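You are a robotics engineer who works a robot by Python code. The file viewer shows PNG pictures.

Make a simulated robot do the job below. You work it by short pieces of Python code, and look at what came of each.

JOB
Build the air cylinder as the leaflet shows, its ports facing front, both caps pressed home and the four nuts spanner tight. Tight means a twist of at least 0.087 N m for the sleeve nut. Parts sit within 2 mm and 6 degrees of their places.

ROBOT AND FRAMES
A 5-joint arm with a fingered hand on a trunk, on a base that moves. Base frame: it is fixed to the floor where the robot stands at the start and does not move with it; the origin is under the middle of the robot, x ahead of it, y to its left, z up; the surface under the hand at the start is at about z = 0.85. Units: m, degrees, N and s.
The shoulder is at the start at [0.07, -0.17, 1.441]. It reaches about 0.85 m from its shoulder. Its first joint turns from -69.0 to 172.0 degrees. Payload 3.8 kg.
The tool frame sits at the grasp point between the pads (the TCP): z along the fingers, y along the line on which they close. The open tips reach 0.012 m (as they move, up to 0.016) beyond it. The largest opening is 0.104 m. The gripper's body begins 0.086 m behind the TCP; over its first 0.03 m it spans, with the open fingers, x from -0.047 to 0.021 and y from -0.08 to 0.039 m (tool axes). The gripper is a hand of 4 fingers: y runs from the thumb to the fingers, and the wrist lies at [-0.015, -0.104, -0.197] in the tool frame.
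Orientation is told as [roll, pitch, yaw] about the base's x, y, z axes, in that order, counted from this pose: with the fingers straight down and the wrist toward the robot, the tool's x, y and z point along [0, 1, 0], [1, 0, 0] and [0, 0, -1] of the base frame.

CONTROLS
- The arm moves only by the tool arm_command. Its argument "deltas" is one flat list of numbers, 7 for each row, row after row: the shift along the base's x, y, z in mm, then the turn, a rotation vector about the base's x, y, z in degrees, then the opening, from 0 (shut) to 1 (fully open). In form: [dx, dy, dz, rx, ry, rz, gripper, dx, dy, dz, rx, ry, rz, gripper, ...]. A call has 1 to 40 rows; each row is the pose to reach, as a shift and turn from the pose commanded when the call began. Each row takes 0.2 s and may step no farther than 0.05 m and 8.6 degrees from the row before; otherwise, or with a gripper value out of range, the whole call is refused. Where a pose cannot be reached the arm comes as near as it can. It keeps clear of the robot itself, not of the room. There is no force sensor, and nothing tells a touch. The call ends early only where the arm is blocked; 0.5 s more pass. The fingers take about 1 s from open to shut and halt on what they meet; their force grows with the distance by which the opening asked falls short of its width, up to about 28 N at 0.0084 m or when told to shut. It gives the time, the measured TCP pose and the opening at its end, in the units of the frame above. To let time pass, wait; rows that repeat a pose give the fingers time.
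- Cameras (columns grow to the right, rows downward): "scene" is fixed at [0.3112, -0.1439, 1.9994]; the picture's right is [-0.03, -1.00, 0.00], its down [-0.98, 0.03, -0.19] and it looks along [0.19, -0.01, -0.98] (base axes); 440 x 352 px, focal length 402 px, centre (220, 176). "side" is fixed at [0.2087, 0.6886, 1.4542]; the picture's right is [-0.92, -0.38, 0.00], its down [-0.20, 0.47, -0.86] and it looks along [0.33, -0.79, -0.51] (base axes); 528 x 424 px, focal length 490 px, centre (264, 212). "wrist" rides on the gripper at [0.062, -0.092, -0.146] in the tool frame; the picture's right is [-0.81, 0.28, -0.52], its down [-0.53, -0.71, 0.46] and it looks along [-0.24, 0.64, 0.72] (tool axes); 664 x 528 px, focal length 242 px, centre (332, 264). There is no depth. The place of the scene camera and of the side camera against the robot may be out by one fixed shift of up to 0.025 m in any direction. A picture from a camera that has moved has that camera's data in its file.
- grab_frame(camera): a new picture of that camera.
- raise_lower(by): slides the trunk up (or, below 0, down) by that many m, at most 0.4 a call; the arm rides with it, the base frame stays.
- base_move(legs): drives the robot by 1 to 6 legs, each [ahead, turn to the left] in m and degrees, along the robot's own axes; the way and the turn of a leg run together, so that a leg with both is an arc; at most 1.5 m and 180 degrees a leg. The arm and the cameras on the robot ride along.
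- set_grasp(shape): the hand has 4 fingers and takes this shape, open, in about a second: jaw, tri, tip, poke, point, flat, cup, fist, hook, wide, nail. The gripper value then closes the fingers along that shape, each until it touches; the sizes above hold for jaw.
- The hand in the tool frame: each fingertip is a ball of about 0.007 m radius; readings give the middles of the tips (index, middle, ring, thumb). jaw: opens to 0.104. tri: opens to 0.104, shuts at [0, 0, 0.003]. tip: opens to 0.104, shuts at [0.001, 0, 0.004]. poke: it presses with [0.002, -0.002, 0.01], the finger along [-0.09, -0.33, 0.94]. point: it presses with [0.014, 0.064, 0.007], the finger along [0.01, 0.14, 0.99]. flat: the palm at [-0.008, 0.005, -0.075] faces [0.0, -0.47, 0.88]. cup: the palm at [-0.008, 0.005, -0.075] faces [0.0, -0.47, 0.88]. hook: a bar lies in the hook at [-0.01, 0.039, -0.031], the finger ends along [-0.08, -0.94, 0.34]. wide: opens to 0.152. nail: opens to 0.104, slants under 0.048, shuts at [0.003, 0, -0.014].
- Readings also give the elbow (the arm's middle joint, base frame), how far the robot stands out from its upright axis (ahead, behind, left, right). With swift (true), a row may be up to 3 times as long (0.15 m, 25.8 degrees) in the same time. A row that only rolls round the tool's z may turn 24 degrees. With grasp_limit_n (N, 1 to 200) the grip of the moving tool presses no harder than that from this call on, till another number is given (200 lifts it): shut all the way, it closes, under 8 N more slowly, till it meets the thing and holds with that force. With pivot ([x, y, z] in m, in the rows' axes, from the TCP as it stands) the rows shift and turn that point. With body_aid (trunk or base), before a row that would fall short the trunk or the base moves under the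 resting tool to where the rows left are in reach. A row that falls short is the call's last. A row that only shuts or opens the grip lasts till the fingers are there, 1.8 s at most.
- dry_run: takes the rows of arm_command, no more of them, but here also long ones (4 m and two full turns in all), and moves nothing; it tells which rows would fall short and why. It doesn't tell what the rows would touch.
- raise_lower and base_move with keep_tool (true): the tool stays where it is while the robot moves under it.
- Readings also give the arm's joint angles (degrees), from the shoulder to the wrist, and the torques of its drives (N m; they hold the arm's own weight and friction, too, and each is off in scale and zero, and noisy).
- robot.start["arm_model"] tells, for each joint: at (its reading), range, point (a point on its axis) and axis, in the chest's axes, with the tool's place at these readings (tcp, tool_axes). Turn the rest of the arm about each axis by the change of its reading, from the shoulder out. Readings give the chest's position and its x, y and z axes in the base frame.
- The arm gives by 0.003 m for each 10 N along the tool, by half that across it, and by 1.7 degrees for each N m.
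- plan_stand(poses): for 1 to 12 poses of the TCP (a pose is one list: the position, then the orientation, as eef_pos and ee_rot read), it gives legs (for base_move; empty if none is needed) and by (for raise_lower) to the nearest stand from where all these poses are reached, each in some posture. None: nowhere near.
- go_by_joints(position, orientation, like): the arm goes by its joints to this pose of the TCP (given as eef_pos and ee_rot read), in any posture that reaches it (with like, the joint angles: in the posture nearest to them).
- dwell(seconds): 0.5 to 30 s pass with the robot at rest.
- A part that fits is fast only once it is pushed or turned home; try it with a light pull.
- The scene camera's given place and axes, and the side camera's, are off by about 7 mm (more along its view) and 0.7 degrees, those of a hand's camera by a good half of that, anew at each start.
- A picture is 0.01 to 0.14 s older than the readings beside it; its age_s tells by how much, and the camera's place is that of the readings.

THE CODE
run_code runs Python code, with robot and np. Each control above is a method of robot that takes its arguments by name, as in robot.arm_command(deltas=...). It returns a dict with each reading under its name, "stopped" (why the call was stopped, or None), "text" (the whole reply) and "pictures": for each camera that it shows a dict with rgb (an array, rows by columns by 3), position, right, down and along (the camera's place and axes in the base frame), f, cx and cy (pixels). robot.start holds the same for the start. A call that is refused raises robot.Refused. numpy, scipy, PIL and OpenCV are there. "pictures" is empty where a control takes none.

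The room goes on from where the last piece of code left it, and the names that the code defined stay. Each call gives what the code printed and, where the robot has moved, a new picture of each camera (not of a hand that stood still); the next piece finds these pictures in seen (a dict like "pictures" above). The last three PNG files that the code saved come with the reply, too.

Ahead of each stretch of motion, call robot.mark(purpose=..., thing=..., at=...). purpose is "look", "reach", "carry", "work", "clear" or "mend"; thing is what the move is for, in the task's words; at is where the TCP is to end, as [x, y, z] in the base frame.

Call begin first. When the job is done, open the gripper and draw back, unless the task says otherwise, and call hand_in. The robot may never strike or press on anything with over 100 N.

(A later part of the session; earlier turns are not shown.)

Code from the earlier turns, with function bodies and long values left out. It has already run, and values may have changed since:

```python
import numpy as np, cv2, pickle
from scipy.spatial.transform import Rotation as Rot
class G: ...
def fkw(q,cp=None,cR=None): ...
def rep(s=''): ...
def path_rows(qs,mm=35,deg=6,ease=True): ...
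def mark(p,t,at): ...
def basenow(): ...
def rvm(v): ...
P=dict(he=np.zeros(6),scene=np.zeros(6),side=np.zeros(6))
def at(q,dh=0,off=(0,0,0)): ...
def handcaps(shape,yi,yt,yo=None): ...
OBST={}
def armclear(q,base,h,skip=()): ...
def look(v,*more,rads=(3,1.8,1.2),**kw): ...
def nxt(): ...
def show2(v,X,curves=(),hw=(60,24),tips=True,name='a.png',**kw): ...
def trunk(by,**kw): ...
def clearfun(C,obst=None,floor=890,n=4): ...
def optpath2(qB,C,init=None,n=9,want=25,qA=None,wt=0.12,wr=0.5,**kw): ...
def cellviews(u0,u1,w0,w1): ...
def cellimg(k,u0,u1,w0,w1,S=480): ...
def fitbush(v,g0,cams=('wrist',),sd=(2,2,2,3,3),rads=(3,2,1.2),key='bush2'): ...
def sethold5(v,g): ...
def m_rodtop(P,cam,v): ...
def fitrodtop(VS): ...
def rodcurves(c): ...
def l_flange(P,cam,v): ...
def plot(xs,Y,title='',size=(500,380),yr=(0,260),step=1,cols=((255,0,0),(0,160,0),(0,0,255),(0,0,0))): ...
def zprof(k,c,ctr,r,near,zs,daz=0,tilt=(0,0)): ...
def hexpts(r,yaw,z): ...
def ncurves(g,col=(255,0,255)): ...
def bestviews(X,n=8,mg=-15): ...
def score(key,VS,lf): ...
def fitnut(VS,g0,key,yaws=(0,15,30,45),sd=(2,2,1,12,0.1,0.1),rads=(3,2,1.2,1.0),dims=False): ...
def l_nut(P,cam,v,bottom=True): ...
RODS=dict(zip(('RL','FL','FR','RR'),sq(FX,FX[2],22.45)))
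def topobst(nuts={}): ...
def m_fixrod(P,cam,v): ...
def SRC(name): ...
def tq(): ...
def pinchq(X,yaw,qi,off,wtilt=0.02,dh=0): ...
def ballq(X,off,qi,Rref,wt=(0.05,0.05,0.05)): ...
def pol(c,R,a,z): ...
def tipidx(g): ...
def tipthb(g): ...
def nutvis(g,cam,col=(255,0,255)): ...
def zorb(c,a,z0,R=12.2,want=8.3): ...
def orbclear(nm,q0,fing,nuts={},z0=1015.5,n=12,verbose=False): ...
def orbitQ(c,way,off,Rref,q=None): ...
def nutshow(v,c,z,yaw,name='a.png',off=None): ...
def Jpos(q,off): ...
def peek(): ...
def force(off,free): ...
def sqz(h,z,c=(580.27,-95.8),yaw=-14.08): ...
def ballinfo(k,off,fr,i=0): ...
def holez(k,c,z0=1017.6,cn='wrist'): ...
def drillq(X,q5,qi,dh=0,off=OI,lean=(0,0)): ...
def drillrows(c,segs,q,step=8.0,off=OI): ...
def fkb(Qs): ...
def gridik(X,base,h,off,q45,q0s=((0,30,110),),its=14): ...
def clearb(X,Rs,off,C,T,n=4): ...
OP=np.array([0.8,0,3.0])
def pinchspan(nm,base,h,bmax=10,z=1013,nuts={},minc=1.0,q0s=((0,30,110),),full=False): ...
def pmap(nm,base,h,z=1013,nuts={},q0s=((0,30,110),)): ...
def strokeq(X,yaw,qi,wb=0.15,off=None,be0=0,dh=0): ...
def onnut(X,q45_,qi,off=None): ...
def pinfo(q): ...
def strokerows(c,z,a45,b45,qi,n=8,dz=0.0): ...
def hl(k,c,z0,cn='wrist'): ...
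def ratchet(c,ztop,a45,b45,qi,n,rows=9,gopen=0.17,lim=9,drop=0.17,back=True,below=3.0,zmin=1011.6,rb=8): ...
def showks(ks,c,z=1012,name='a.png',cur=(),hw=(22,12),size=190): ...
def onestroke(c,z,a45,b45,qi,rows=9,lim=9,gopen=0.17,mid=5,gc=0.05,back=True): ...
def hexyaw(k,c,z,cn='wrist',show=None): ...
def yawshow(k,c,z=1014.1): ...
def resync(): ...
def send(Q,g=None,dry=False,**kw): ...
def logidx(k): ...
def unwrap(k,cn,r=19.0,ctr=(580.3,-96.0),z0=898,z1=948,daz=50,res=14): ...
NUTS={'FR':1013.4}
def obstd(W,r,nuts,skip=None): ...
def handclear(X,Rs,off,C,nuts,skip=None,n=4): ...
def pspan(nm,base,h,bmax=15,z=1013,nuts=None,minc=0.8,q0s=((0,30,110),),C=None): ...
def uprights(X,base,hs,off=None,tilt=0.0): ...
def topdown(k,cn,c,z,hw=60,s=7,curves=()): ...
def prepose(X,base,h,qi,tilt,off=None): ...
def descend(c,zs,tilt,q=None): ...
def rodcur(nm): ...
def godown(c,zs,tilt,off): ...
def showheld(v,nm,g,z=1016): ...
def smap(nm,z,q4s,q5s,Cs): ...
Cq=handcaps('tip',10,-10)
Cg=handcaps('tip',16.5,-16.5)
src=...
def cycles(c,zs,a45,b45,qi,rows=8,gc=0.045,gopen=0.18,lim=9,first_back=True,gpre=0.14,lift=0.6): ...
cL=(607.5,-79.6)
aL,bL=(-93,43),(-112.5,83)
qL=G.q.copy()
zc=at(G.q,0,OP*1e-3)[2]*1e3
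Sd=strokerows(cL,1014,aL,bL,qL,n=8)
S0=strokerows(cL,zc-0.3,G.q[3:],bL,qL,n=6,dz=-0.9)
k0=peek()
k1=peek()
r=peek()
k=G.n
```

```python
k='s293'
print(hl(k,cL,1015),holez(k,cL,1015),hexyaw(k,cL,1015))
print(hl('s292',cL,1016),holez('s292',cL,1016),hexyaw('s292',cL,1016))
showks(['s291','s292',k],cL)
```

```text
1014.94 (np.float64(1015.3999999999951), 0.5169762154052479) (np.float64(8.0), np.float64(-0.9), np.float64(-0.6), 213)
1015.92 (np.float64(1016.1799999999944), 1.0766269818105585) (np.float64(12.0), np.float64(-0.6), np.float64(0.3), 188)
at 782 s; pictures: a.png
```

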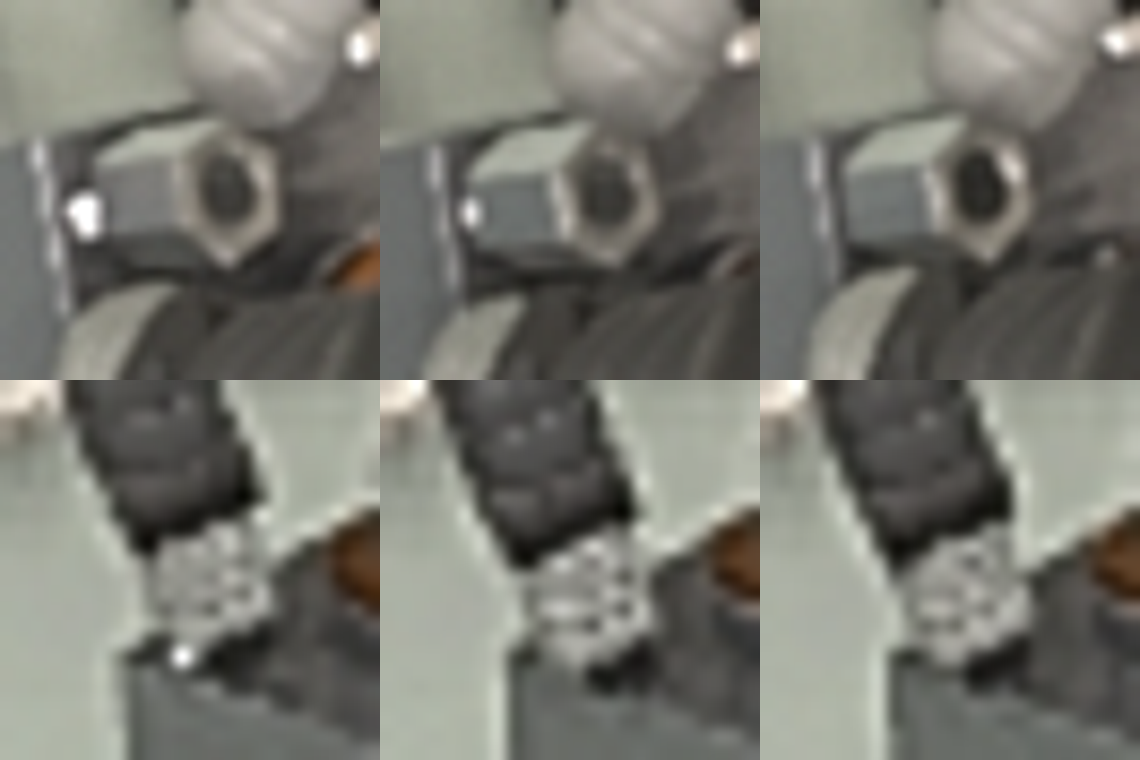

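```python
cycles(cL,[1011.7]*7,aL,bL,qL)
rep('7 strokes'); print(tq())
k=peek()
print(hl(k,cL,1014),holez(k,cL,1014),hexyaw(k,cL,1014))
showks(['s292','s293',k],cL)
```

```text
7 strokes t816.2 p [ 0.6074 -0.0798  1.0151] rpy [-13.4  10.4 -57.1] w0.0175 h1.4845 base [ 0.0333 -0.0248 40.3   ] | meas-model mm [-0.8 -1.8  2.9] deg [-0.2  0.4  0.3]
[11.67  6.38  1.32  6.31  0.06  0.    0.06]
n 174 med|r| 0.11
s294 [-0.93 -0.23  0.06 -0.02 -0.07  0.03] +- [0.15 0.15 0.26 0.06 0.05 0.03]
1013.37 (np.float64(1014.7999999999956), 0.9422761857891022) (np.float64(8.0), np.float64(-0.6), np.float64(-0.9), 187)
at 816 s; pictures: scene, wrist, side, a.png
```

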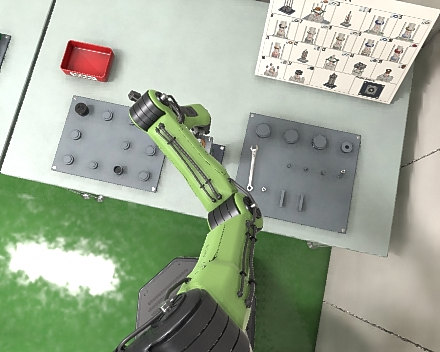

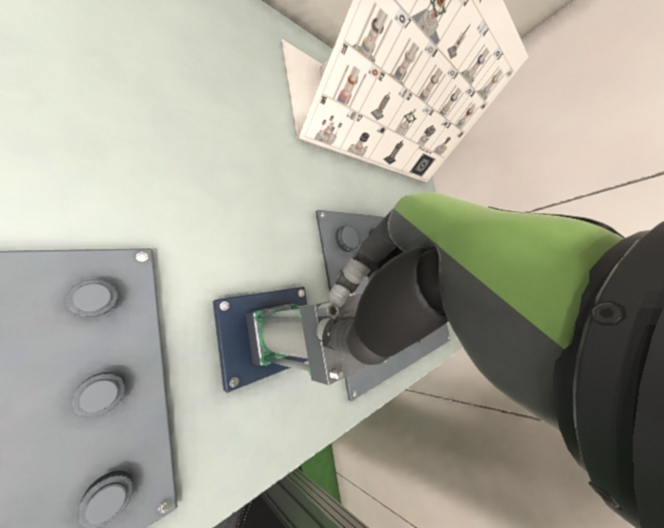

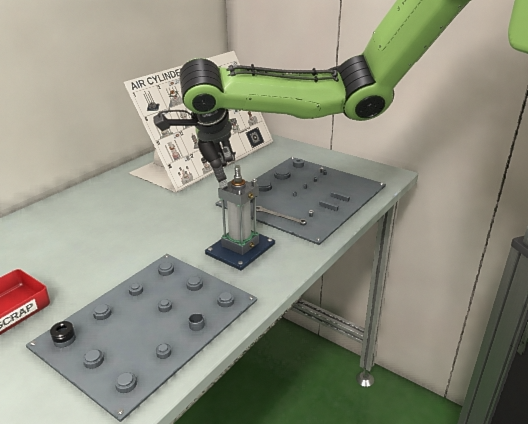

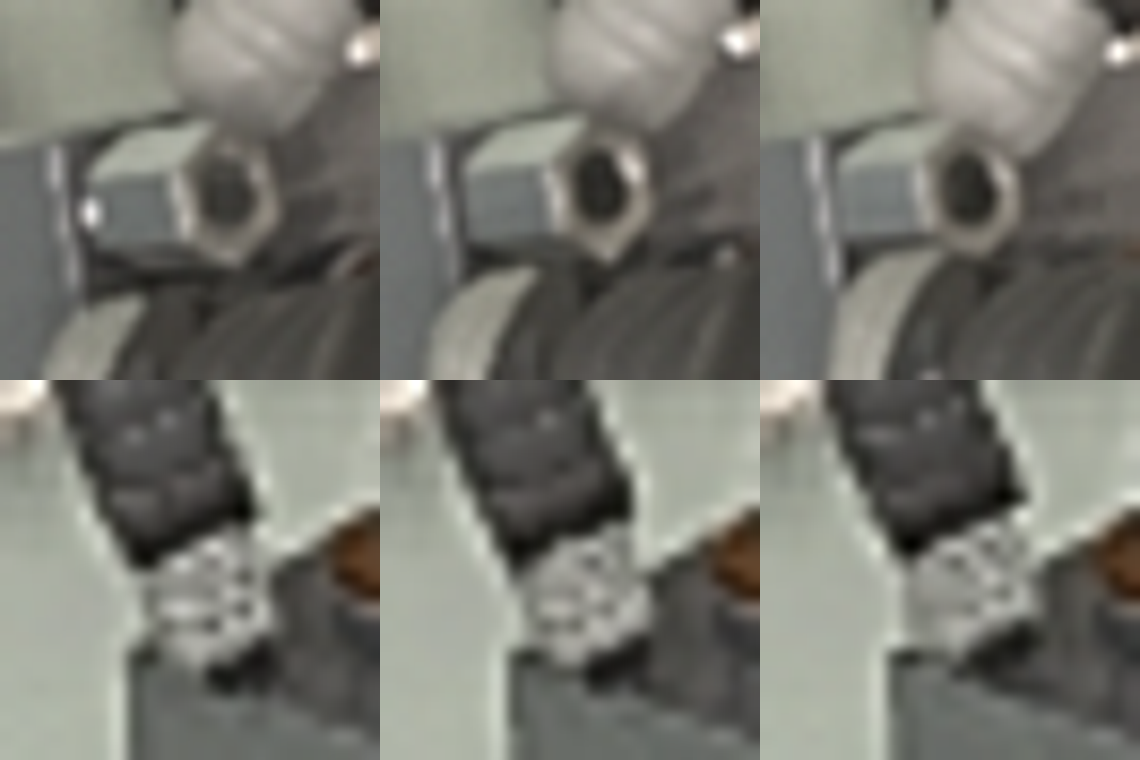

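```python
cycles(cL,[1012.0]*3,aL,bL,qL)
rep('3 strokes'); print(tq())
k=peek()
print(hl(k,cL,1014),holez(k,cL,1014),hexyaw(k,cL,1013.7))
showks(['s293','s294',k],cL)
```

```text
3 strokes t831.2 p [ 0.6079 -0.0794  1.0147] rpy [-13.   10.3 -57.1] w0.0201 h1.4845 base [ 0.0333 -0.0248 40.3   ] | meas-model mm [-0.3 -1.4  2.2] deg [-0.1  0.1  0.1]
[12.33  7.27  1.1   6.22  0.04 -0.02  0.02]
n 175 med|r| 0.16
s295 [-1.1   0.15 -0.42  0.01 -0.01  0.05] +- [0.15 0.15 0.26 0.06 0.05 0.03]
1013.6 (np.float64(1014.5199999999959), 0.6062823943104572) (np.float64(12.0), np.float64(-0.6), np.float64(-0.9), 211)
at 831 s; pictures: scene, wrist, side, a.png
```

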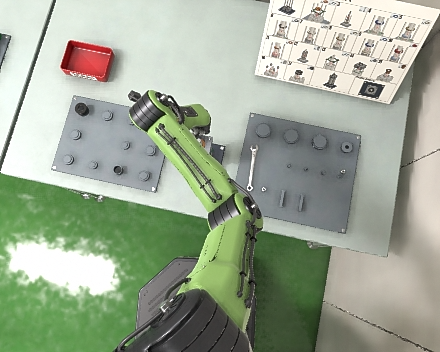

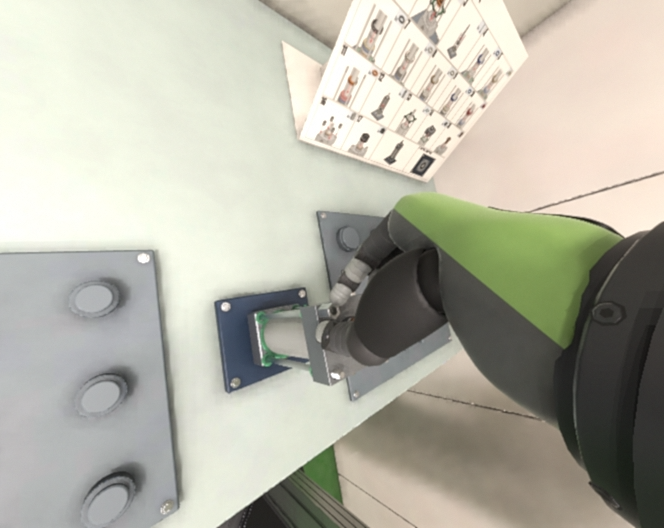

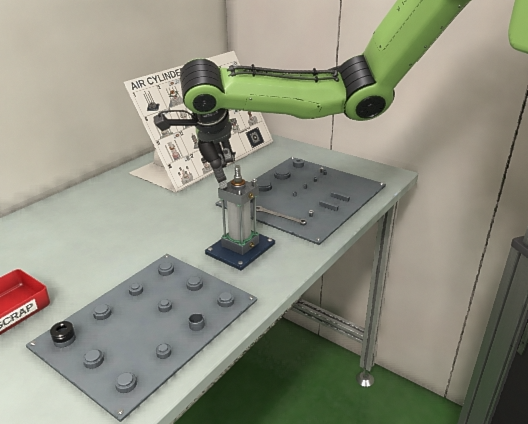

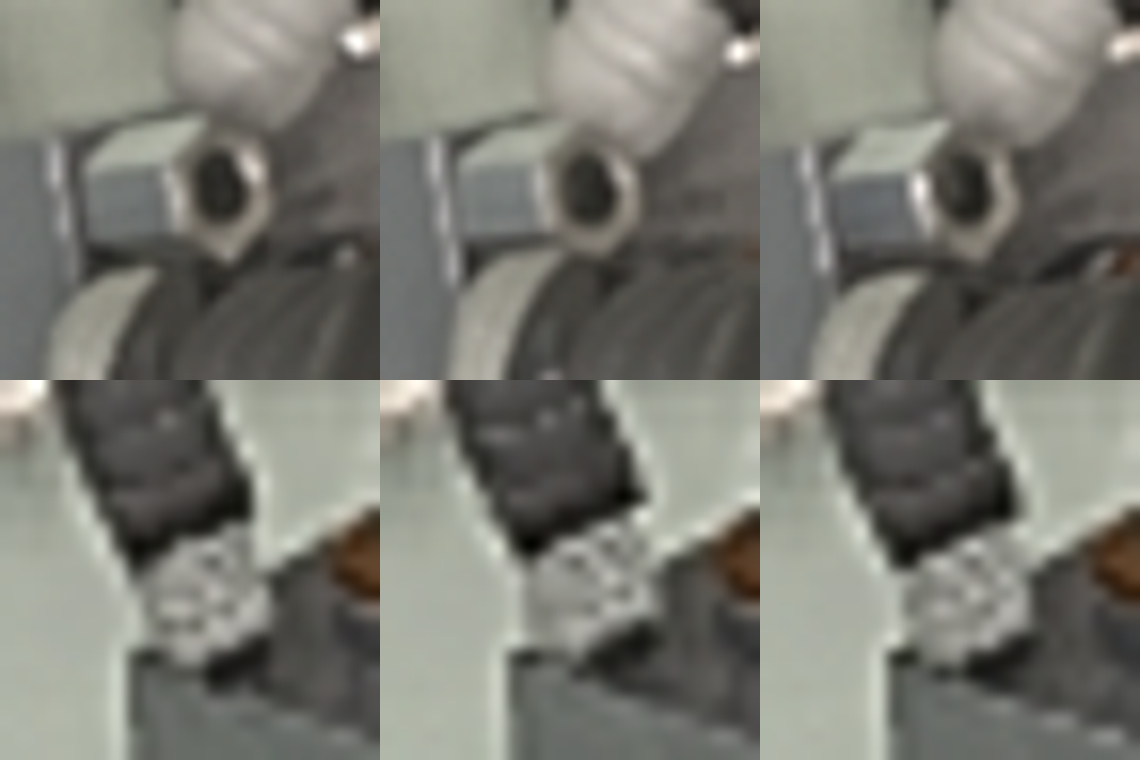

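```python
def halfstroke(c,z,a45,b45,qi,rows=8,m=5,gc=0.045):
    Sd=strokerows(c,z,a45,b45,qi,n=rows,dz=-0.2); Su=strokerows(c,z+0.6,a45,b45,qi,n=rows)
    Q=Su[-2:0:-1]+[Sd[0]]+[Sd[0]]+Sd[1:m+1]; gs=[0.18]*(rows-1)+[0.14]+[gc]*(m+1)
    send(Q,gs,grasp_limit_n=9); return Sd[m+1:]
rest=halfstroke(cL,1012.0,aL,bL,qL)
rep('half'); print(tq())
k=peek()
print(hl(k,cL,1014),holez(k,cL,1014),hexyaw(k,cL,1013.6))
yawshow(k,cL,1013.6)
```

```text
half t834.9 p [ 0.6088 -0.0793  1.0187] rpy [-12.5  10.3 -38.7] w0.0086 h1.4845 base [ 0.0332 -0.0249 40.3   ] | meas-model mm [ 0.4 -1.3  6.2] deg [-0.1 -0.2  0. ]
[ 5.94  1.95  1.07  2.7   0.05 -0.19 -0.02]
n 190 med|r| 0.12
s296 [-0.14 -0.39  0.07 -0.03 -0.24  0.23] +- [0.14 0.11 0.18 0.03 0.04 0.02]
1014.03 (np.float64(1020.5199999999904), -0.6292521114722753) (np.float64(4.0), np.float64(-0.9), np.float64(0.9), 88)
s296 hex (np.float64(4.0), np.float64(-0.9), np.float64(0.9), 88)
at 835 s; pictures: scene, wrist, side, a.png
```

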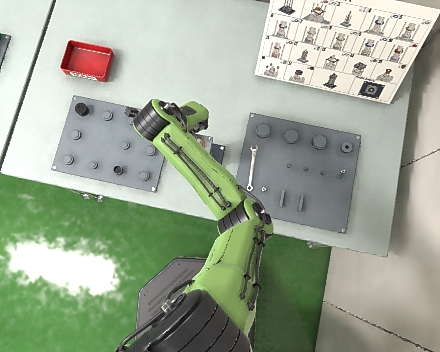

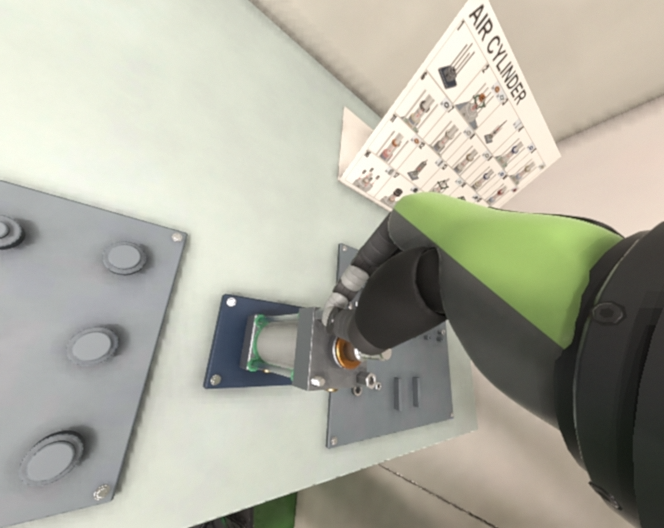

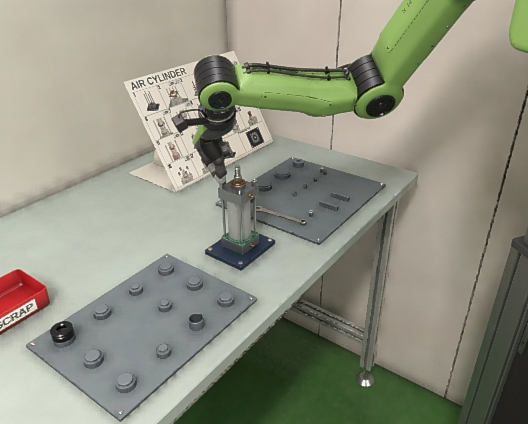

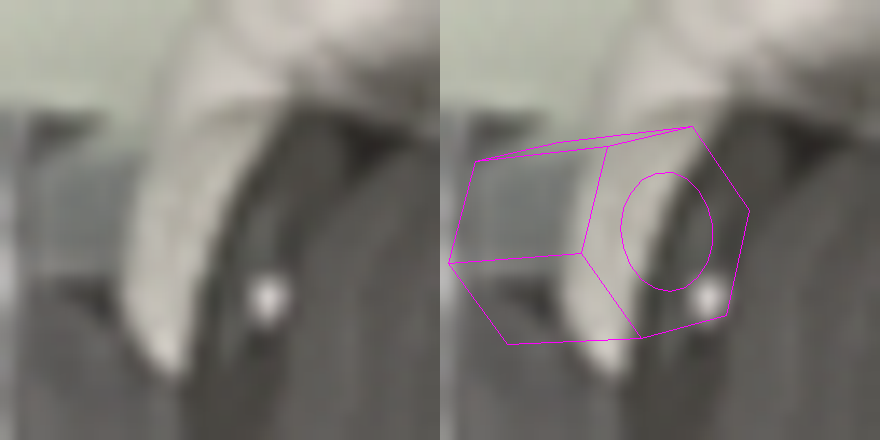

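```python
send([G.q.copy()],[0.2])
rep('open'); print(tq())
k=peek()
print(hl(k,cL,1014),holez(k,cL,1014),hexyaw(k,cL,1013.6))
yawshow(k,cL,1013.6)
```

```text
open t836.2 p [ 0.6059 -0.0795  1.0147] rpy [-12.9  10.6 -38.8] w0.0217 h1.4845 base [ 0.0333 -0.0248 40.3   ] | meas-model mm [-2.4 -1.4  2.2] deg [-0.2  0.3  0. ]
[12.63  6.93  0.98  6.65  0.02  0.   -0.03]
n 205 med|r| 0.11
s297 [ 0.56 -0.35 -0.59  0.   -0.2   0.01] +- [0.12 0.11 0.17 0.03 0.04 0.02]
1013.78 (np.float64(1014.0199999999963), 1.803280249892208) (np.float64(16.0), np.float64(-0.9), np.float64(0.3), 298)
s297 hex (np.float64(16.0), np.float64(-0.9), np.float64(0.3), 298)
at 836 s; pictures: scene, wrist, side, a.png
```

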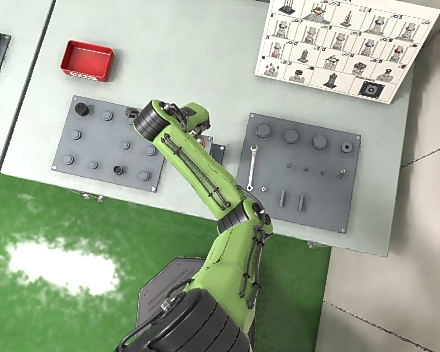

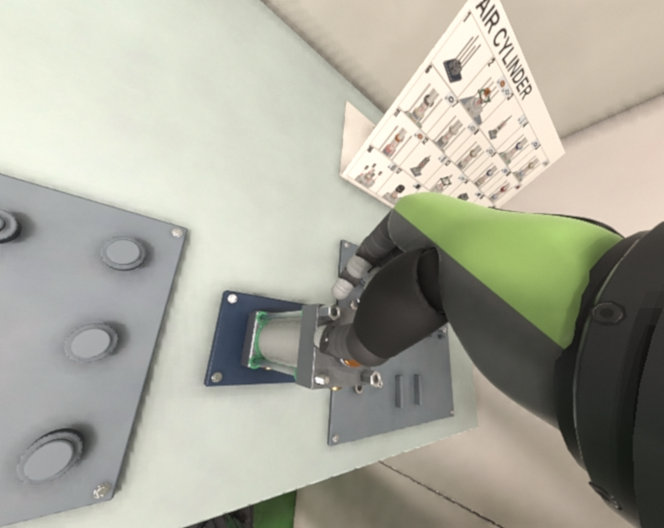

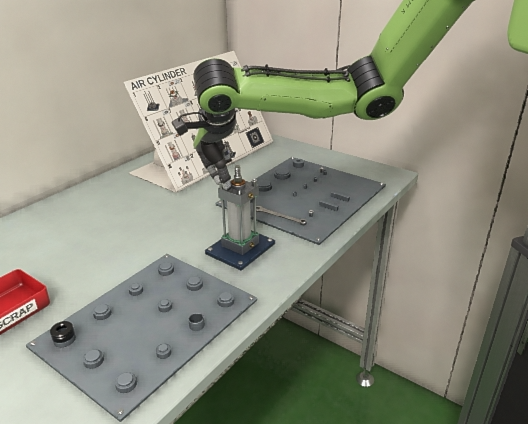

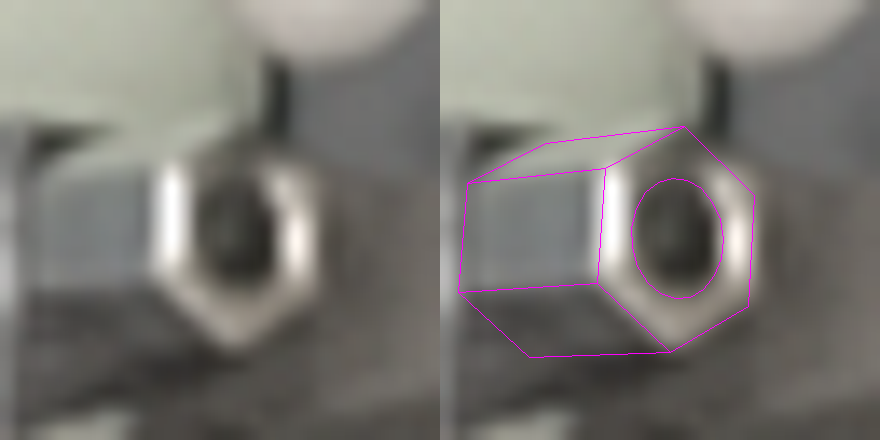

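```python
NUTS['RL']=1013.5
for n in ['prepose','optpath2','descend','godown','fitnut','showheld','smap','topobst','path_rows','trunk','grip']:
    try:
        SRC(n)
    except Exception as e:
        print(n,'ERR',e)
```

```text
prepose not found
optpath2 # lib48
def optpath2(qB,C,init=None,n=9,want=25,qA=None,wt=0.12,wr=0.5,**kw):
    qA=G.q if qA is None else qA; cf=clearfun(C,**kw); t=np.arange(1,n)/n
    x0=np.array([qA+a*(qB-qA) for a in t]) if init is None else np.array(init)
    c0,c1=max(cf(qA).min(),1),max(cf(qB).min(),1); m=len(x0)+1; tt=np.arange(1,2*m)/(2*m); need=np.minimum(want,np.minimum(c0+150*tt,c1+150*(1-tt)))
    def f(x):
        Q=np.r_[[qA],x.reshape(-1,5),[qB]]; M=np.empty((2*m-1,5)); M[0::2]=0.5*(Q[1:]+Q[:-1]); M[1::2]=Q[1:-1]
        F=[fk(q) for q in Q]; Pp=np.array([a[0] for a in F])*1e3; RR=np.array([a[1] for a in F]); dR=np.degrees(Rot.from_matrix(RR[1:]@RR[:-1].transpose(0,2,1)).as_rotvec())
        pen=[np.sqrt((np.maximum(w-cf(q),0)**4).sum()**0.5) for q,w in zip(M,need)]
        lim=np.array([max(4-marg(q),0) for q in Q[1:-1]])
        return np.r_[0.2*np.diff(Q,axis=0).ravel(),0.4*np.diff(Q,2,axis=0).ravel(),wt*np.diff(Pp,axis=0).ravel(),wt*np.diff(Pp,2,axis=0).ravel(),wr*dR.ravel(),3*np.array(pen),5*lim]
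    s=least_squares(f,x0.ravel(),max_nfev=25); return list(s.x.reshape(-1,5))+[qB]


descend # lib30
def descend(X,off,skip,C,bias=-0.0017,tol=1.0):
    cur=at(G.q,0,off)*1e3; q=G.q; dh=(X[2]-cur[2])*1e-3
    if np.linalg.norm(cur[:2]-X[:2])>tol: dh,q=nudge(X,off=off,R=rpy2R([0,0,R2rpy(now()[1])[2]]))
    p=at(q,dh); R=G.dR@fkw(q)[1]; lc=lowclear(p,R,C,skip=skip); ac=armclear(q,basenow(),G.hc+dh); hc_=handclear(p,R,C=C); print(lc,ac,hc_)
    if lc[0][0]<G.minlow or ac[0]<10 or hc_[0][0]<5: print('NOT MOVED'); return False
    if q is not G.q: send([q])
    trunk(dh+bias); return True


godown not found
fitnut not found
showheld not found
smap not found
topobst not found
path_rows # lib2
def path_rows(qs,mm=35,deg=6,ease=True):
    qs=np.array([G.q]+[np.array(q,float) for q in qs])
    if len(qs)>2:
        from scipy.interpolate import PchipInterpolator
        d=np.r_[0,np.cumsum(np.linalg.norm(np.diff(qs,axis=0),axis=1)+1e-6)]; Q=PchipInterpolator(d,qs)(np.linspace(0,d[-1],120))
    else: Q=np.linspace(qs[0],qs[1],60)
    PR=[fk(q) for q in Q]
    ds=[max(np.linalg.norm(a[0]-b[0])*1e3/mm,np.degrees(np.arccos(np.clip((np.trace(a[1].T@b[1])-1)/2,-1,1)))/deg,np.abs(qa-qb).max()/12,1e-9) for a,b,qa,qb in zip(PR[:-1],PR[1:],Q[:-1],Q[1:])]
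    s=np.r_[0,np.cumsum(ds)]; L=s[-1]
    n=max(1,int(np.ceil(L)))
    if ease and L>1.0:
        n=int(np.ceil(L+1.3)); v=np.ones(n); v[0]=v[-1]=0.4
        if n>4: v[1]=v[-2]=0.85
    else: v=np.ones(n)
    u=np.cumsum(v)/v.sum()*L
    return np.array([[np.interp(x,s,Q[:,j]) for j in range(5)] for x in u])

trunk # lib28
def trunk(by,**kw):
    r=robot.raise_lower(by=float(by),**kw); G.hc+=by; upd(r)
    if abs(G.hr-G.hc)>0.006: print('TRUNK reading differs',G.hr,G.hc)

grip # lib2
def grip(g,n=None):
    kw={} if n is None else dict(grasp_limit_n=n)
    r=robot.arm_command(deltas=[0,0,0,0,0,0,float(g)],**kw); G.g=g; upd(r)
at 836 s; pictures: none, as the robot has not moved
```

```python
import linecache
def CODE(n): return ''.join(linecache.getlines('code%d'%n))
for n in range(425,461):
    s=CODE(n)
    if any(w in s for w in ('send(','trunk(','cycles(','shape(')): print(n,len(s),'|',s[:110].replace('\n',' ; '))
for n in ['prepose','descend','godown','fitnut','showheld','smap','topobst','peek','nutvis']:
    f=globals()[n]; print(n,f.__code__.co_filename,f.__code__.co_firstlineno)
```

```text
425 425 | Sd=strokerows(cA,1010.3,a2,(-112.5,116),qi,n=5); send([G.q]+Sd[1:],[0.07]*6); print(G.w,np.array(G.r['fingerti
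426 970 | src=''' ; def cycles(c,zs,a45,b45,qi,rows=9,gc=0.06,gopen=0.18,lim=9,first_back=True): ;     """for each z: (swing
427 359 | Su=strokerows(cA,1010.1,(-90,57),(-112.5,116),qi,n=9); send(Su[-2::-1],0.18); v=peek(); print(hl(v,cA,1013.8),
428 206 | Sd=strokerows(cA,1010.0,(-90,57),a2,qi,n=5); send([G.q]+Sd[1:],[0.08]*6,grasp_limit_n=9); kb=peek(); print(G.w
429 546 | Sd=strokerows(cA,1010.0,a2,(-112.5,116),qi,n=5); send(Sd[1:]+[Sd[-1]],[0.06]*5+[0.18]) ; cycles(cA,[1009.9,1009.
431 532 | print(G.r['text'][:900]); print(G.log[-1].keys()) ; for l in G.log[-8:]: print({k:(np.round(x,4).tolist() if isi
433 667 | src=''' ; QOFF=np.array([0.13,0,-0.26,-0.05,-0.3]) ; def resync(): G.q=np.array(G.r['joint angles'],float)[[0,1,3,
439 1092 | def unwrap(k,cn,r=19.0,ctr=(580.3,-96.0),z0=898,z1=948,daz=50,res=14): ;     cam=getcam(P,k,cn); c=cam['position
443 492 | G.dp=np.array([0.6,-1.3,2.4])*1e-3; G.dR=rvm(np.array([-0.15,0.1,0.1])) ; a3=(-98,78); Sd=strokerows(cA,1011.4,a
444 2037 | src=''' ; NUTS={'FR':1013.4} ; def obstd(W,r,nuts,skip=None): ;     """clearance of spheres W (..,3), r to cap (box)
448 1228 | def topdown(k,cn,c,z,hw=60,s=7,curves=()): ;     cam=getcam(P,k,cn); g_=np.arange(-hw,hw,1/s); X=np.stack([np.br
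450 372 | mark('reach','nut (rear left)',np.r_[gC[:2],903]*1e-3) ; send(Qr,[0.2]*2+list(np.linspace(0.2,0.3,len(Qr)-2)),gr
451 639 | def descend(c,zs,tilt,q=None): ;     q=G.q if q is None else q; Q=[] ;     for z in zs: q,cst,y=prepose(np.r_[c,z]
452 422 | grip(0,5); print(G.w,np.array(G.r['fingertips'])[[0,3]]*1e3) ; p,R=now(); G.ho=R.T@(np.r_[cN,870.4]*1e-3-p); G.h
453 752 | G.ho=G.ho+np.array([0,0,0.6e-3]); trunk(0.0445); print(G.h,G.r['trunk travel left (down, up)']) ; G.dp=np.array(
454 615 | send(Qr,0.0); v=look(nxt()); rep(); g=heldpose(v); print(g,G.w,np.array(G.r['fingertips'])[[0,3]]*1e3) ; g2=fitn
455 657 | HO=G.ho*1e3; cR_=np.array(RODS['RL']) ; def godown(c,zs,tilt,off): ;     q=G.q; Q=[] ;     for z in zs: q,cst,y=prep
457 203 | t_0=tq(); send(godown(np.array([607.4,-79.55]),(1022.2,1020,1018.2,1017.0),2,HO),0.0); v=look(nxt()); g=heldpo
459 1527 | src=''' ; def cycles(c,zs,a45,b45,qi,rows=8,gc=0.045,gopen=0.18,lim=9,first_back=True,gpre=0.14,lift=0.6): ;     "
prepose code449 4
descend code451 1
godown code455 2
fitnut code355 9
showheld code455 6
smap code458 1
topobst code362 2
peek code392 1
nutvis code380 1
at 836 s; pictures: none, as the robot has not moved
```

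```python
print(basenow(),G.h,G.hc,G.q)
smap('FL',1012,(-112.5,-100,-88,-76,-64,-52,-40,-28),range(-40,101,10),(Cq,Cg))
gD=P['nutD'].copy(); print(gD)
for t in (-14,-16,-18,-20):
    print(t,[(h,round(y),q.round()) for h,y,q in uprights(np.r_[gD[:2],867],basenow(),(1.44,1.46,1.4845),tilt=t)])
    print('   FL',[(h,round(y),q.round()) for h,y,q in uprights(np.r_[RODS['FL'],1016],basenow(),(1.4845,),tilt=t)])
```

```text
[ 0.0322 -0.0274 40.0672] 1.4845 1.4845 [   7.7704   28.9555   93.9126 -105.4965   68.6338]
-112.5 -40:[64 -58 -11|-6 -6] -30:[48 -57 -18|-6 -7] -20:[34 -54 -24|-6 -7] -10:[21 -50 -28|-5 -7] 0:[10 -45 -31|-5 -7] 10:[1 -40 -32|-4 -7] 20:[-7 -35 -31|-3 -7] 30:[-14 -29 -29|-3 -6] 40:[-21 -25 -27|-3 -5] 50:[-27 -20 -23|-7 -7] 60:[-34 -17 -20|-7 -7] 70:[-41 -14 -15|-6 -7] 80:[-48 -11 -11|-9 -9] 90:[-55 -10 -6|-9 -9] 100:[-63 -10 -2|-9 -8]
-100 -40:[62 -43 -28|-5 -3] -30:[52 -40 -29|-4 -3] -20:[42 -36 -29|-4 -4] -10:[33 -32 -29|-3 -4] 0:[25 -28 -28|-3 -5] 10:[17 -24 -26|-2 -5] 20:[9 -21 -24|-1 -4] 30:[1 -17 -21|-1 -3] 40:[-6 -14 -18|-3 -3] 50:[-14 -12 -14|-6 -6] 60:[-21 -10 -10|-7 -7] 70:[-29 -8 -6|-5 -5] 80:[-36 -8 -1|-9 -9] 90:[-44 -8 3|-9 -9] 100:[-52 -9 8|-9 -8]
-88 -40:[65 -35 -35|-3 -1] -30:[57 -30 -34|-3 -1] -20:[49 -26 -33|-2 -1] -10:[41 -22 -31|-2 -1] 0:[33 -18 -28|-1 -2] 10:[26 -15 -25|-1 -2] 20:[18 -12 -22|-0 -1] 30:[11 -9 -18|0 -1] 40:[3 -7 -14|-2 -2] 50:[-4 -5 -10|-5 -5] 60:[-12 -4 -5|-7 -7] 70:[-19 -4 -0|-6 -6] 80:[-27 -4 5|-9 -9] 90:[-35 -5 9|-9 -9] 100:[-43 -7 14|-9 -7]
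-76 -40:[69 -29 -40|-2 0] -30:[62 -24 -38|-1 1] -20:[55 -19 -36|-1 1] -10:[48 -15 -33|-0 1] 0:[41 -11 -29|0 1] 10:[34 -8 -25|1 1] 20:[27 -5 -21|1 1] 30:[19 -3 -17|1 1] 40:[12 -1 -12|-1 -1] 50:[5 0 -7|-4 -4] 60:[-3 1 -2|-6 -6] 70:[-11 1 4|-7 -7] 80:[-18 -0 9|-8 -8] 90:[-26 -2 14|-9 -9] 100:[-34 -5 19|-8 -8]
-64 -40:[74 -24 -45|-1 2] -30:[68 -19 -42|-0 2] -20:[62 -14 -39|0 3] -10:[55 -10 -35|1 3] 0:[49 -6 -31|1 3] 10:[42 -2 -26|2 3] 20:[35 1 -21|2 3] 30:[28 3 -16|2 3] 40:[20 4 -11|-1 -1] 50:[13 5 -5|-5 -5] 60:[5 5 0|-6 -6] 70:[-2 4 6|-8 -8] 80:[-10 3 12|-6 -6] 90:[-18 1 17|-9 -9] 100:[-25 -2 22|-9 -9]
-52 -40:[80 -20 -49|-0 2] -30:[74 -15 -46|0 2] -20:[68 -10 -42|1 3] -10:[62 -5 -37|2 4] 0:[56 -1 -33|2 3] 10:[50 2 -28|2 2] 20:[43 5 -22|1 1] 30:[36 7 -17|1 1] 40:[29 8 -11|-0 -0] 50:[21 9 -4|-5 -5] 60:[13 9 2|-8 -8] 70:[6 8 8|-8 -8] 80:[-2 6 14|-4 -4] 90:[-9 3 20|-8 -8] 100:[-17 -0 25|-9 -9]
-40 -40:[85 -18 -53|0 -0] -30:[81 -12 -49|1 0] -20:[75 -7 -44|2 1] -10:[70 -2 -40|2 3] 0:[64 2 -35|2 2] 10:[58 6 -29|1 1] 20:[51 8 -23|1 -0] 30:[44 10 -17|0 -1] 40:[37 12 -10|-1 -1] 50:[29 12 -4|-5 -5] 60:[22 12 3|-8 -8] 70:[14 10 10|-8 -8] 80:[6 8 16|-6 -6] 90:[-2 5 22|-8 -8] 100:[-9 1 28|-8 -8]
-28 -40:[92 -15 -56|1 -2] -30:[87 -9 -51|2 -2] -20:[83 -4 -47|2 -1] -10:[78 1 -42|2 1] 0:[72 5 -36|1 1] 10:[66 9 -30|1 -0] 20:[59 12 -24|0 -1] 30:[52 14 -17|-0 -2] 40:[45 15 -10|-3 -3] 50:[37 15 -3|-6 -6] 60:[29 14 4|-8 -8] 70:[21 13 11|-8 -8] 80:[13 10 18|-6 -6] 90:[5 7 25|-6 -6] 100:[-2 3 31|-8 -8]
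[ 522.8123 -504.4283  870.7174   42.9407   -0.048    -0.0965]
-14 [(1.44, -21, array([-51.,  58.,  67., -24., 100.])), (1.44, 35, array([-42.,  53.,  37.,  35.,  48.])), (1.46, -20, array([-45.,  54.,  61., -21.,  93.])), (1.46, 26, array([-39.,  51.,  37.,  28.,  51.])), (1.4845, -20, array([-38.,  49.,  53., -18.,  86.]))]
   FL [(1.4845, 18, array([-16.,  34., 117., -74.,  36.]))]
-16 [(1.44, -20, array([-50.,  57.,  68., -26.,  98.])), (1.44, 38, array([-42.,  53.,  36.,  36.,  43.])), (1.46, -20, array([-44.,  53.,  62., -24.,  91.])), (1.46, 31, array([-38.,  51.,  35.,  30.,  46.])), (1.4845, -20, array([-37.,  49.,  54., -21.,  85.]))]
   FL [(1.4845, 22, array([-17.,  34., 117., -72.,  31.]))]
-18 [(1.44, -19, array([-50.,  57.,  68., -28.,  95.])), (1.44, 42, array([-41.,  53.,  35.,  38.,  39.])), (1.46, -19, array([-44.,  53.,  63., -26.,  89.])), (1.46, 34, array([-37.,  50.,  34.,  33.,  41.])), (1.4845, -21, array([-36.,  49.,  55., -24.,  83.]))]
   FL [(1.4845, 26, array([-18.,  34., 117., -70.,  27.]))]
-20 [(1.44, -18, array([-49.,  57.,  69., -30.,  93.])), (1.44, 45, array([-40.,  52.,  34.,  40.,  35.])), (1.46, -19, array([-43.,  53.,  63., -29.,  87.])), (1.46, 38, array([-37.,  50.,  33.,  35.,  37.])), (1.4845, -22, array([-36.,  48.,  55., -27.,  82.]))]
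   FL [(1.4845, 31, array([-19.,  35., 117., -68.,  23.]))]
at 836 s; pictures: none, as the robot has not moved
```

```python
def strokeinfo(nm,a45,b45,qi,z=1012,n=8):
    c=RODS[nm]; Sd=strokerows(c,z,a45,b45,qi,n=n)
    for q in Sd:
        R=(G.dR@fkw(q)[1])[None]; print(q.round(),pinfo(q).round(),[handclear(np.r_[c,zz],R,OP,C,NUTS,nm).min().round(1) for zz in (1014,1011.5) for C in (Cq,Cg)],round(np.degrees(np.linalg.norm(Rot.from_matrix(R[0]@fkw(Sd[0])[1].T).as_rotvec()))),round(armclear(q,basenow(),G.h)[0]))
print('RL'); strokeinfo('RL',aL,bL,qL)
print('FL'); qF=np.array([-18,34,117,-70,27.]); strokeinfo('FL',(-54,-8),(-80,38),qF)
tD=-18; bb=basenow()
qpick=prepose(np.r_[gD[:2],867],bb,1.44,np.array([-41,53,35,38,39.]),tD)[0]
for z in (867,880,895,905): print(z,prepose(np.r_[gD[:2],z],bb,1.44,qpick,tD))
qpre=prepose(np.r_[gD[:2],900],bb,1.44,qpick,tD)[0]
print('hand',at(qpre)*1e3,armclear(qpre,bb,1.4845),armclear(qpre,bb,1.44),armclear(qpick,bb,1.44))
q1=onnut(np.r_[cL[0],cL[1]+1,1030],G.q[3:],G.q)
C2=handcaps('tip',22,-22); OBS=[tuple(o) for o in topobst(NUTS)]+[(580.3,-95.8,42,1002.5)]
W=optpath2(qpre,C2,want=25,n=9,qA=q1,floor=885,obst=OBS); Qr=path_rows([q1]+W); cf=clearfun(C2,OBS,floor=880)
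print(len(Qr),[round(cf(q).min()) for q in Qr],min(armclear(q,basenow(),G.h)[0] for q in Qr)); print(np.array([at(q)*1e3 for q in Qr]).round()[::2].tolist())
```

```text
RL
[  1.  30. 101. -93.  43.] [ -8.  -9. -16.] [np.float64(2.4), np.float64(-0.5), np.float64(0.5), np.float64(-1.1)] 0 72
[  2.  30. 100. -95.  46.] [-11.  -9. -15.] [np.float64(2.7), np.float64(0.4), np.float64(0.4), np.float64(-0.1)] 4 72
[  3.  30.  99. -97.  52.] [-18. -10. -14.] [np.float64(2.6), np.float64(2.1), np.float64(0.3), np.float64(1.7)] 11 73
[   5.   30.   97. -100.   57.] [-25. -10. -14.] [np.float64(2.4), np.float64(4.0), np.float64(0.1), np.float64(3.4)] 18 74
[   6.   29.   96. -103.   63.] [-32. -10. -13.] [np.float64(2.3), np.float64(4.4), np.float64(-0.1), np.float64(2.9)] 25 74
[   8.   29.   94. -105.   69.] [-39. -10. -13.] [np.float64(2.1), np.float64(3.8), np.float64(-0.3), np.float64(2.1)] 32 75
[   9.   29.   92. -108.   74.] [-46. -11. -13.] [np.float64(2.0), np.float64(3.0), np.float64(-0.5), np.float64(1.3)] 39 76
[  11.   28.   90. -111.   80.] [-53. -10. -13.] [np.float64(2.0), np.float64(2.3), np.float64(-0.5), np.float64(0.3)] 46 76
[  12.   28.   88. -112.   83.] [-57. -10. -13.] [np.float64(2.0), np.float64(1.9), np.float64(-0.5), np.float64(-0.1)] 50 76
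FL
[-24.  35. 117. -54.  -8.] [ 60.  -5. -36.] [np.float64(3.6), np.float64(5.6), np.float64(1.2), np.float64(3.4)] 0 75
[-23.  35. 117. -56.  -4.] [ 57.  -4. -34.] [np.float64(3.6), np.float64(5.6), np.float64(1.2), np.float64(3.1)] 4 75
[-21.  34. 117. -60.   2.] [ 50.  -3. -31.] [np.float64(3.7), np.float64(5.3), np.float64(1.2), np.float64(2.8)] 12 75
[-20.  34. 117. -63.   9.] [ 43.  -3. -27.] [np.float64(3.7), np.float64(5.1), np.float64(1.2), np.float64(2.6)] 20 76
[-18.  33. 117. -67.  15.] [ 36.  -2. -24.] [np.float64(3.6), np.float64(4.6), np.float64(1.1), np.float64(2.4)] 27 76
[-17.  33. 116. -71.  21.] [ 29.  -2. -21.] [np.float64(3.6), np.float64(4.0), np.float64(1.1), np.float64(1.7)] 35 76
[-15.  33. 116. -74.  28.] [ 22.  -2. -18.] [np.float64(3.5), np.float64(3.4), np.float64(1.0), np.float64(1.0)] 43 76
[-14.  32. 115. -78.  34.] [ 15.  -3. -15.] [np.float64(2.3), np.float64(2.3), np.float64(0.7), np.float64(0.6)] 51 77
[-13.  32. 115. -80.  38.] [ 11.  -3. -13.] [np.float64(0.7), np.float64(0.7), np.float64(-1.1), np.float64(-1.1)] 56 77
867 (array([-40.9698,  52.6278,  35.301 ,  38.2645,  38.8501]), np.float64(3.393781515198422e-26), np.float64(42.06089427957245))
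880 (array([-43.0738,  54.2239,  35.7104,  41.9466,  37.1991]), np.float64(1.28340868246142e-22), np.float64(46.82221803986309))
895 (array([-45.3178,  56.0473,  35.8828,  46.1989,  35.2558]), np.float64(4.697161820547609e-26), np.float64(52.169455551436045))
905 (array([-46.7239,  57.2515,  35.8503,  49.0232,  33.9388]), np.float64(2.745235576045483e-22), np.float64(55.65398001173921))
hand [ 522.6781 -504.3303  947.6004] (65, 'fore', 'wall') (65, 'fore', 'wall') (85, 'fore', 'wall')
20 [7, 9, 23, 44, 51, 54, 60, 50, 38, 55, 64, 53, 46, 40, 38, 39, 42, 48, 54, 57] 25
[[608.0, -77.0, 1024.0], [639.0, -108.0, 1045.0], [676.0, -133.0, 1051.0], [688.0, -173.0, 1019.0], [686.0, -215.0, 986.0], [671.0, -265.0, 957.0], [643.0, -323.0, 938.0], [609.0, -384.0, 929.0], [570.0, -443.0, 932.0], [532.0, -494.0, 944.0]]
at 836 s; pictures: none, as the robot has not moved
```

```python
for q in Qr: print(q.round(),(at(q)*1e3).round(),pinfo(q).round(),armclear(q,basenow(),G.h))
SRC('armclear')
```

```text
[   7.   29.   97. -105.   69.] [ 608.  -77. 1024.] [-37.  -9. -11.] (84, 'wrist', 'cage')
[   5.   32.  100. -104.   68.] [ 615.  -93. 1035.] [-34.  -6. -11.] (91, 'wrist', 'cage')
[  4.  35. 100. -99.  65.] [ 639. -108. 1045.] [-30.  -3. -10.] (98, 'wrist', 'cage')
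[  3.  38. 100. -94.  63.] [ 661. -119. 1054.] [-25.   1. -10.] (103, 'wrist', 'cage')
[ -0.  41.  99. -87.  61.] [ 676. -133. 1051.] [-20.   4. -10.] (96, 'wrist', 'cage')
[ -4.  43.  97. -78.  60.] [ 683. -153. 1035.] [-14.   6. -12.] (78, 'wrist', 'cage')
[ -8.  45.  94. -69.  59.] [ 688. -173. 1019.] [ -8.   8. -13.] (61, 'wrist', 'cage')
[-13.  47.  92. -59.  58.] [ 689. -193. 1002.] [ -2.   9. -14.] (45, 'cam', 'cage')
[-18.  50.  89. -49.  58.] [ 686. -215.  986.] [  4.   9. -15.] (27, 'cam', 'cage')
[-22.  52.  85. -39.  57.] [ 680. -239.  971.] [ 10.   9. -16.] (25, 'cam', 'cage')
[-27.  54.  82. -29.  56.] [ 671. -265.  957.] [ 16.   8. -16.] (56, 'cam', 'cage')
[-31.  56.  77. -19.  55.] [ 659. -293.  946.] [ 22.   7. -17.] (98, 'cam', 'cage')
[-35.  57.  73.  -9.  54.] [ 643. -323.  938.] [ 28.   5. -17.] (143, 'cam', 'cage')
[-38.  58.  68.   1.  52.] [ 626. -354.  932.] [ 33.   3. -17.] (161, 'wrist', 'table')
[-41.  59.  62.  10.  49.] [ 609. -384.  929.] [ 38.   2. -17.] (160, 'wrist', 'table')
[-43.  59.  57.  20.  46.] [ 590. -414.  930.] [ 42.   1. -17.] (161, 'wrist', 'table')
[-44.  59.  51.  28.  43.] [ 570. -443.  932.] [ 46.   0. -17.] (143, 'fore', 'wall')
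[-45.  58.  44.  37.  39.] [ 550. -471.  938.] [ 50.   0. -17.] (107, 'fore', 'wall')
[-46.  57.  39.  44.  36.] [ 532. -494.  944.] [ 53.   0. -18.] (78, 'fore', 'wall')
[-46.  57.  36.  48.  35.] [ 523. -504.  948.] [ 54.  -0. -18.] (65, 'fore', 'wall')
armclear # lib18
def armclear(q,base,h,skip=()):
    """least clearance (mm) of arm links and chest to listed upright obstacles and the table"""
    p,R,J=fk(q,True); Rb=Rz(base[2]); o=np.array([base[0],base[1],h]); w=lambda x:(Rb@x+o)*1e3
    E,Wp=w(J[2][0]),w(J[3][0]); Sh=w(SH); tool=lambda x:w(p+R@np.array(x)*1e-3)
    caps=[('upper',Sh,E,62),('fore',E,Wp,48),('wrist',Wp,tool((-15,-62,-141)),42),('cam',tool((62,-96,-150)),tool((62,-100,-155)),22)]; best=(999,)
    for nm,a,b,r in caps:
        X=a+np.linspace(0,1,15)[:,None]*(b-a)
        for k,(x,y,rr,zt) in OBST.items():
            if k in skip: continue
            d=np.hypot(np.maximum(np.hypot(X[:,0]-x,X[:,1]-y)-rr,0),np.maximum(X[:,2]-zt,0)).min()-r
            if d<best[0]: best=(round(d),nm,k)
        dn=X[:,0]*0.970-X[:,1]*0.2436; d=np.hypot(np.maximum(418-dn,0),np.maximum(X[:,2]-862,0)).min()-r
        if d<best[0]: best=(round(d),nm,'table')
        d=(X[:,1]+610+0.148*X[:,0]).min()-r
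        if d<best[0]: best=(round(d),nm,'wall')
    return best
at 836 s; pictures: none, as the robot has not moved
```

```python
A_=lambda *a:np.array(a,float)
CAMC=[(A_(62,-96,-150),A_(62,-100,-155),42)]
W=optpath2(qpre,C2+CAMC,want=25,n=9,qA=q1,floor=890,obst=OBS); Qr=path_rows([q1]+W); cf=clearfun(C2,OBS,floor=880)
for q in Qr: print(q.round(),(at(q)*1e3).round(),pinfo(q).round(),round(cf(q).min()),armclear(q,basenow(),G.h))
print(OBST['cage'])
```

```text
[   7.   29.   97. -105.   69.] [ 608.  -77. 1024.] [-37.  -9. -11.] 8 (84, 'wrist', 'cage')
[   4.   32.  101. -104.   68.] [ 614.  -87. 1039.] [-33.  -6. -10.] 12 (95, 'wrist', 'cage')
[  3.  34. 102. -99.  65.] [ 631.  -93. 1048.] [-28.  -3.  -9.] 20 (101, 'wrist', 'cage')
[  2.  36. 103. -94.  62.] [ 648.  -97. 1055.] [-23.  -0.  -8.] 34 (105, 'wrist', 'cage')
[ -0.  38. 103. -88.  60.] [ 661. -106. 1054.] [-18.   3.  -8.] 41 (101, 'wrist', 'cage')
[ -4.  41. 102. -80.  59.] [ 667. -119. 1042.] [-12.   5.  -9.] 36 (87, 'wrist', 'cage')
[ -8.  43. 100. -72.  57.] [ 670. -135. 1027.] [ -6.   7. -10.] 33 (69, 'wrist', 'cage')
[-12.  45.  98. -63.  57.] [ 672. -151. 1013.] [ -0.   8. -11.] 34 (52, 'wrist', 'cage')
[-17.  47.  95. -53.  56.] [ 671. -171.  995.] [  6.   9. -12.] 41 (40, 'wrist', 'cage')
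[-21.  50.  92. -43.  55.] [ 668. -192.  979.] [ 12.   9. -13.] 47 (25, 'cam', 'cage')
[-26.  52.  87. -32.  55.] [ 662. -220.  962.] [ 18.   9. -14.] 63 (37, 'cam', 'cage')
[-30.  54.  82. -21.  54.] [ 652. -250.  948.] [ 24.   8. -14.] 54 (74, 'cam', 'cage')
[-33.  56.  77. -11.  53.] [ 640. -282.  938.] [ 29.   7. -15.] 45 (115, 'cam', 'cage')
[-37.  57.  73.  -3.  51.] [ 627. -314.  932.] [ 33.   5. -15.] 40 (158, 'cam', 'tubeF')
[-40.  58.  68.   5.  50.] [ 612. -346.  928.] [ 37.   4. -16.] 36 (157, 'wrist', 'table')
[-42.  59.  63.  13.  47.] [ 597. -377.  927.] [ 41.   2. -16.] 36 (158, 'wrist', 'table')
[-44.  59.  57.  21.  45.] [ 581. -409.  928.] [ 45.   1. -16.] 37 (160, 'wrist', 'table')
[-45.  58.  51.  29.  42.] [ 564. -439.  931.] [ 48.   0. -16.] 40 (142, 'fore', 'wall')
[-46.  58.  44.  38.  39.] [ 547. -469.  938.] [ 51.   0. -17.] 47 (106, 'fore', 'wall')
[-46.  57.  39.  45.  36.] [ 531. -493.  944.] [ 53.   0. -18.] 54 (78, 'fore', 'wall')
[-46.  57.  36.  48.  35.] [ 523. -504.  948.] [ 54.  -0. -18.] 57 (65, 'fore', 'wall')
(580, -96, 35, 1047)
at 836 s; pictures: none, as the robot has not moved
```

```python
mark('reach','nut (front left)',np.r_[gD[:2],903]*1e-3)
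send(Qr,[0.2]*3+list(np.linspace(0.2,0.3,len(Qr)-3)),grasp_limit_n=200); trunk(-0.0445); rep(); print(basenow())
v=look(nxt(),rads=(5,3,1.8,1.2)); print(at(G.q,0,OP*1e-3)*1e3,pinfo(G.q))
g=fitnut([(v,'wrist')],gD,'nutD',yaws=(0,),sd=(2,2,0.3,8,0.1,0.1)); print(hexyaw(v,g[:2],870.4))
show2(v,g,ncurves(g),hw=(45,20))
```

```text
t842.0 p [ 0.523  -0.503   0.9031] rpy [-18.1  -0.1  54. ] w0.0286 h1.4400 base [ 0.0333 -0.0248 40.3   ] | meas-model mm [-0.2 -0.8  2.4] deg [-0.1 -0.1  0.1]
[ 0.0322 -0.0274 40.067 ]
n 162 med|r| 0.34
s298 [-0.68  1.83 -1.12  0.05 -0.07 -0.18] +- [0.13 0.07 0.24 0.04 0.06 0.02]
corr mm [-1.62  1.02  1.6 ] deg [-0.07 -0.14 -0.13]
[ 521.7199 -501.3179  899.2046] [ 53.7946   0.1585 -18.1333]
nutD [ 522.38 -503.23  870.67   38.83   -0.05   -0.11] score 0.60 +- [0.3  0.11 0.29 3.49 0.1  0.1 ]
(np.float64(-18.0), np.float64(-0.0), np.float64(-0.0), 292)
at 842 s; pictures: scene, wrist, side, a.png
```

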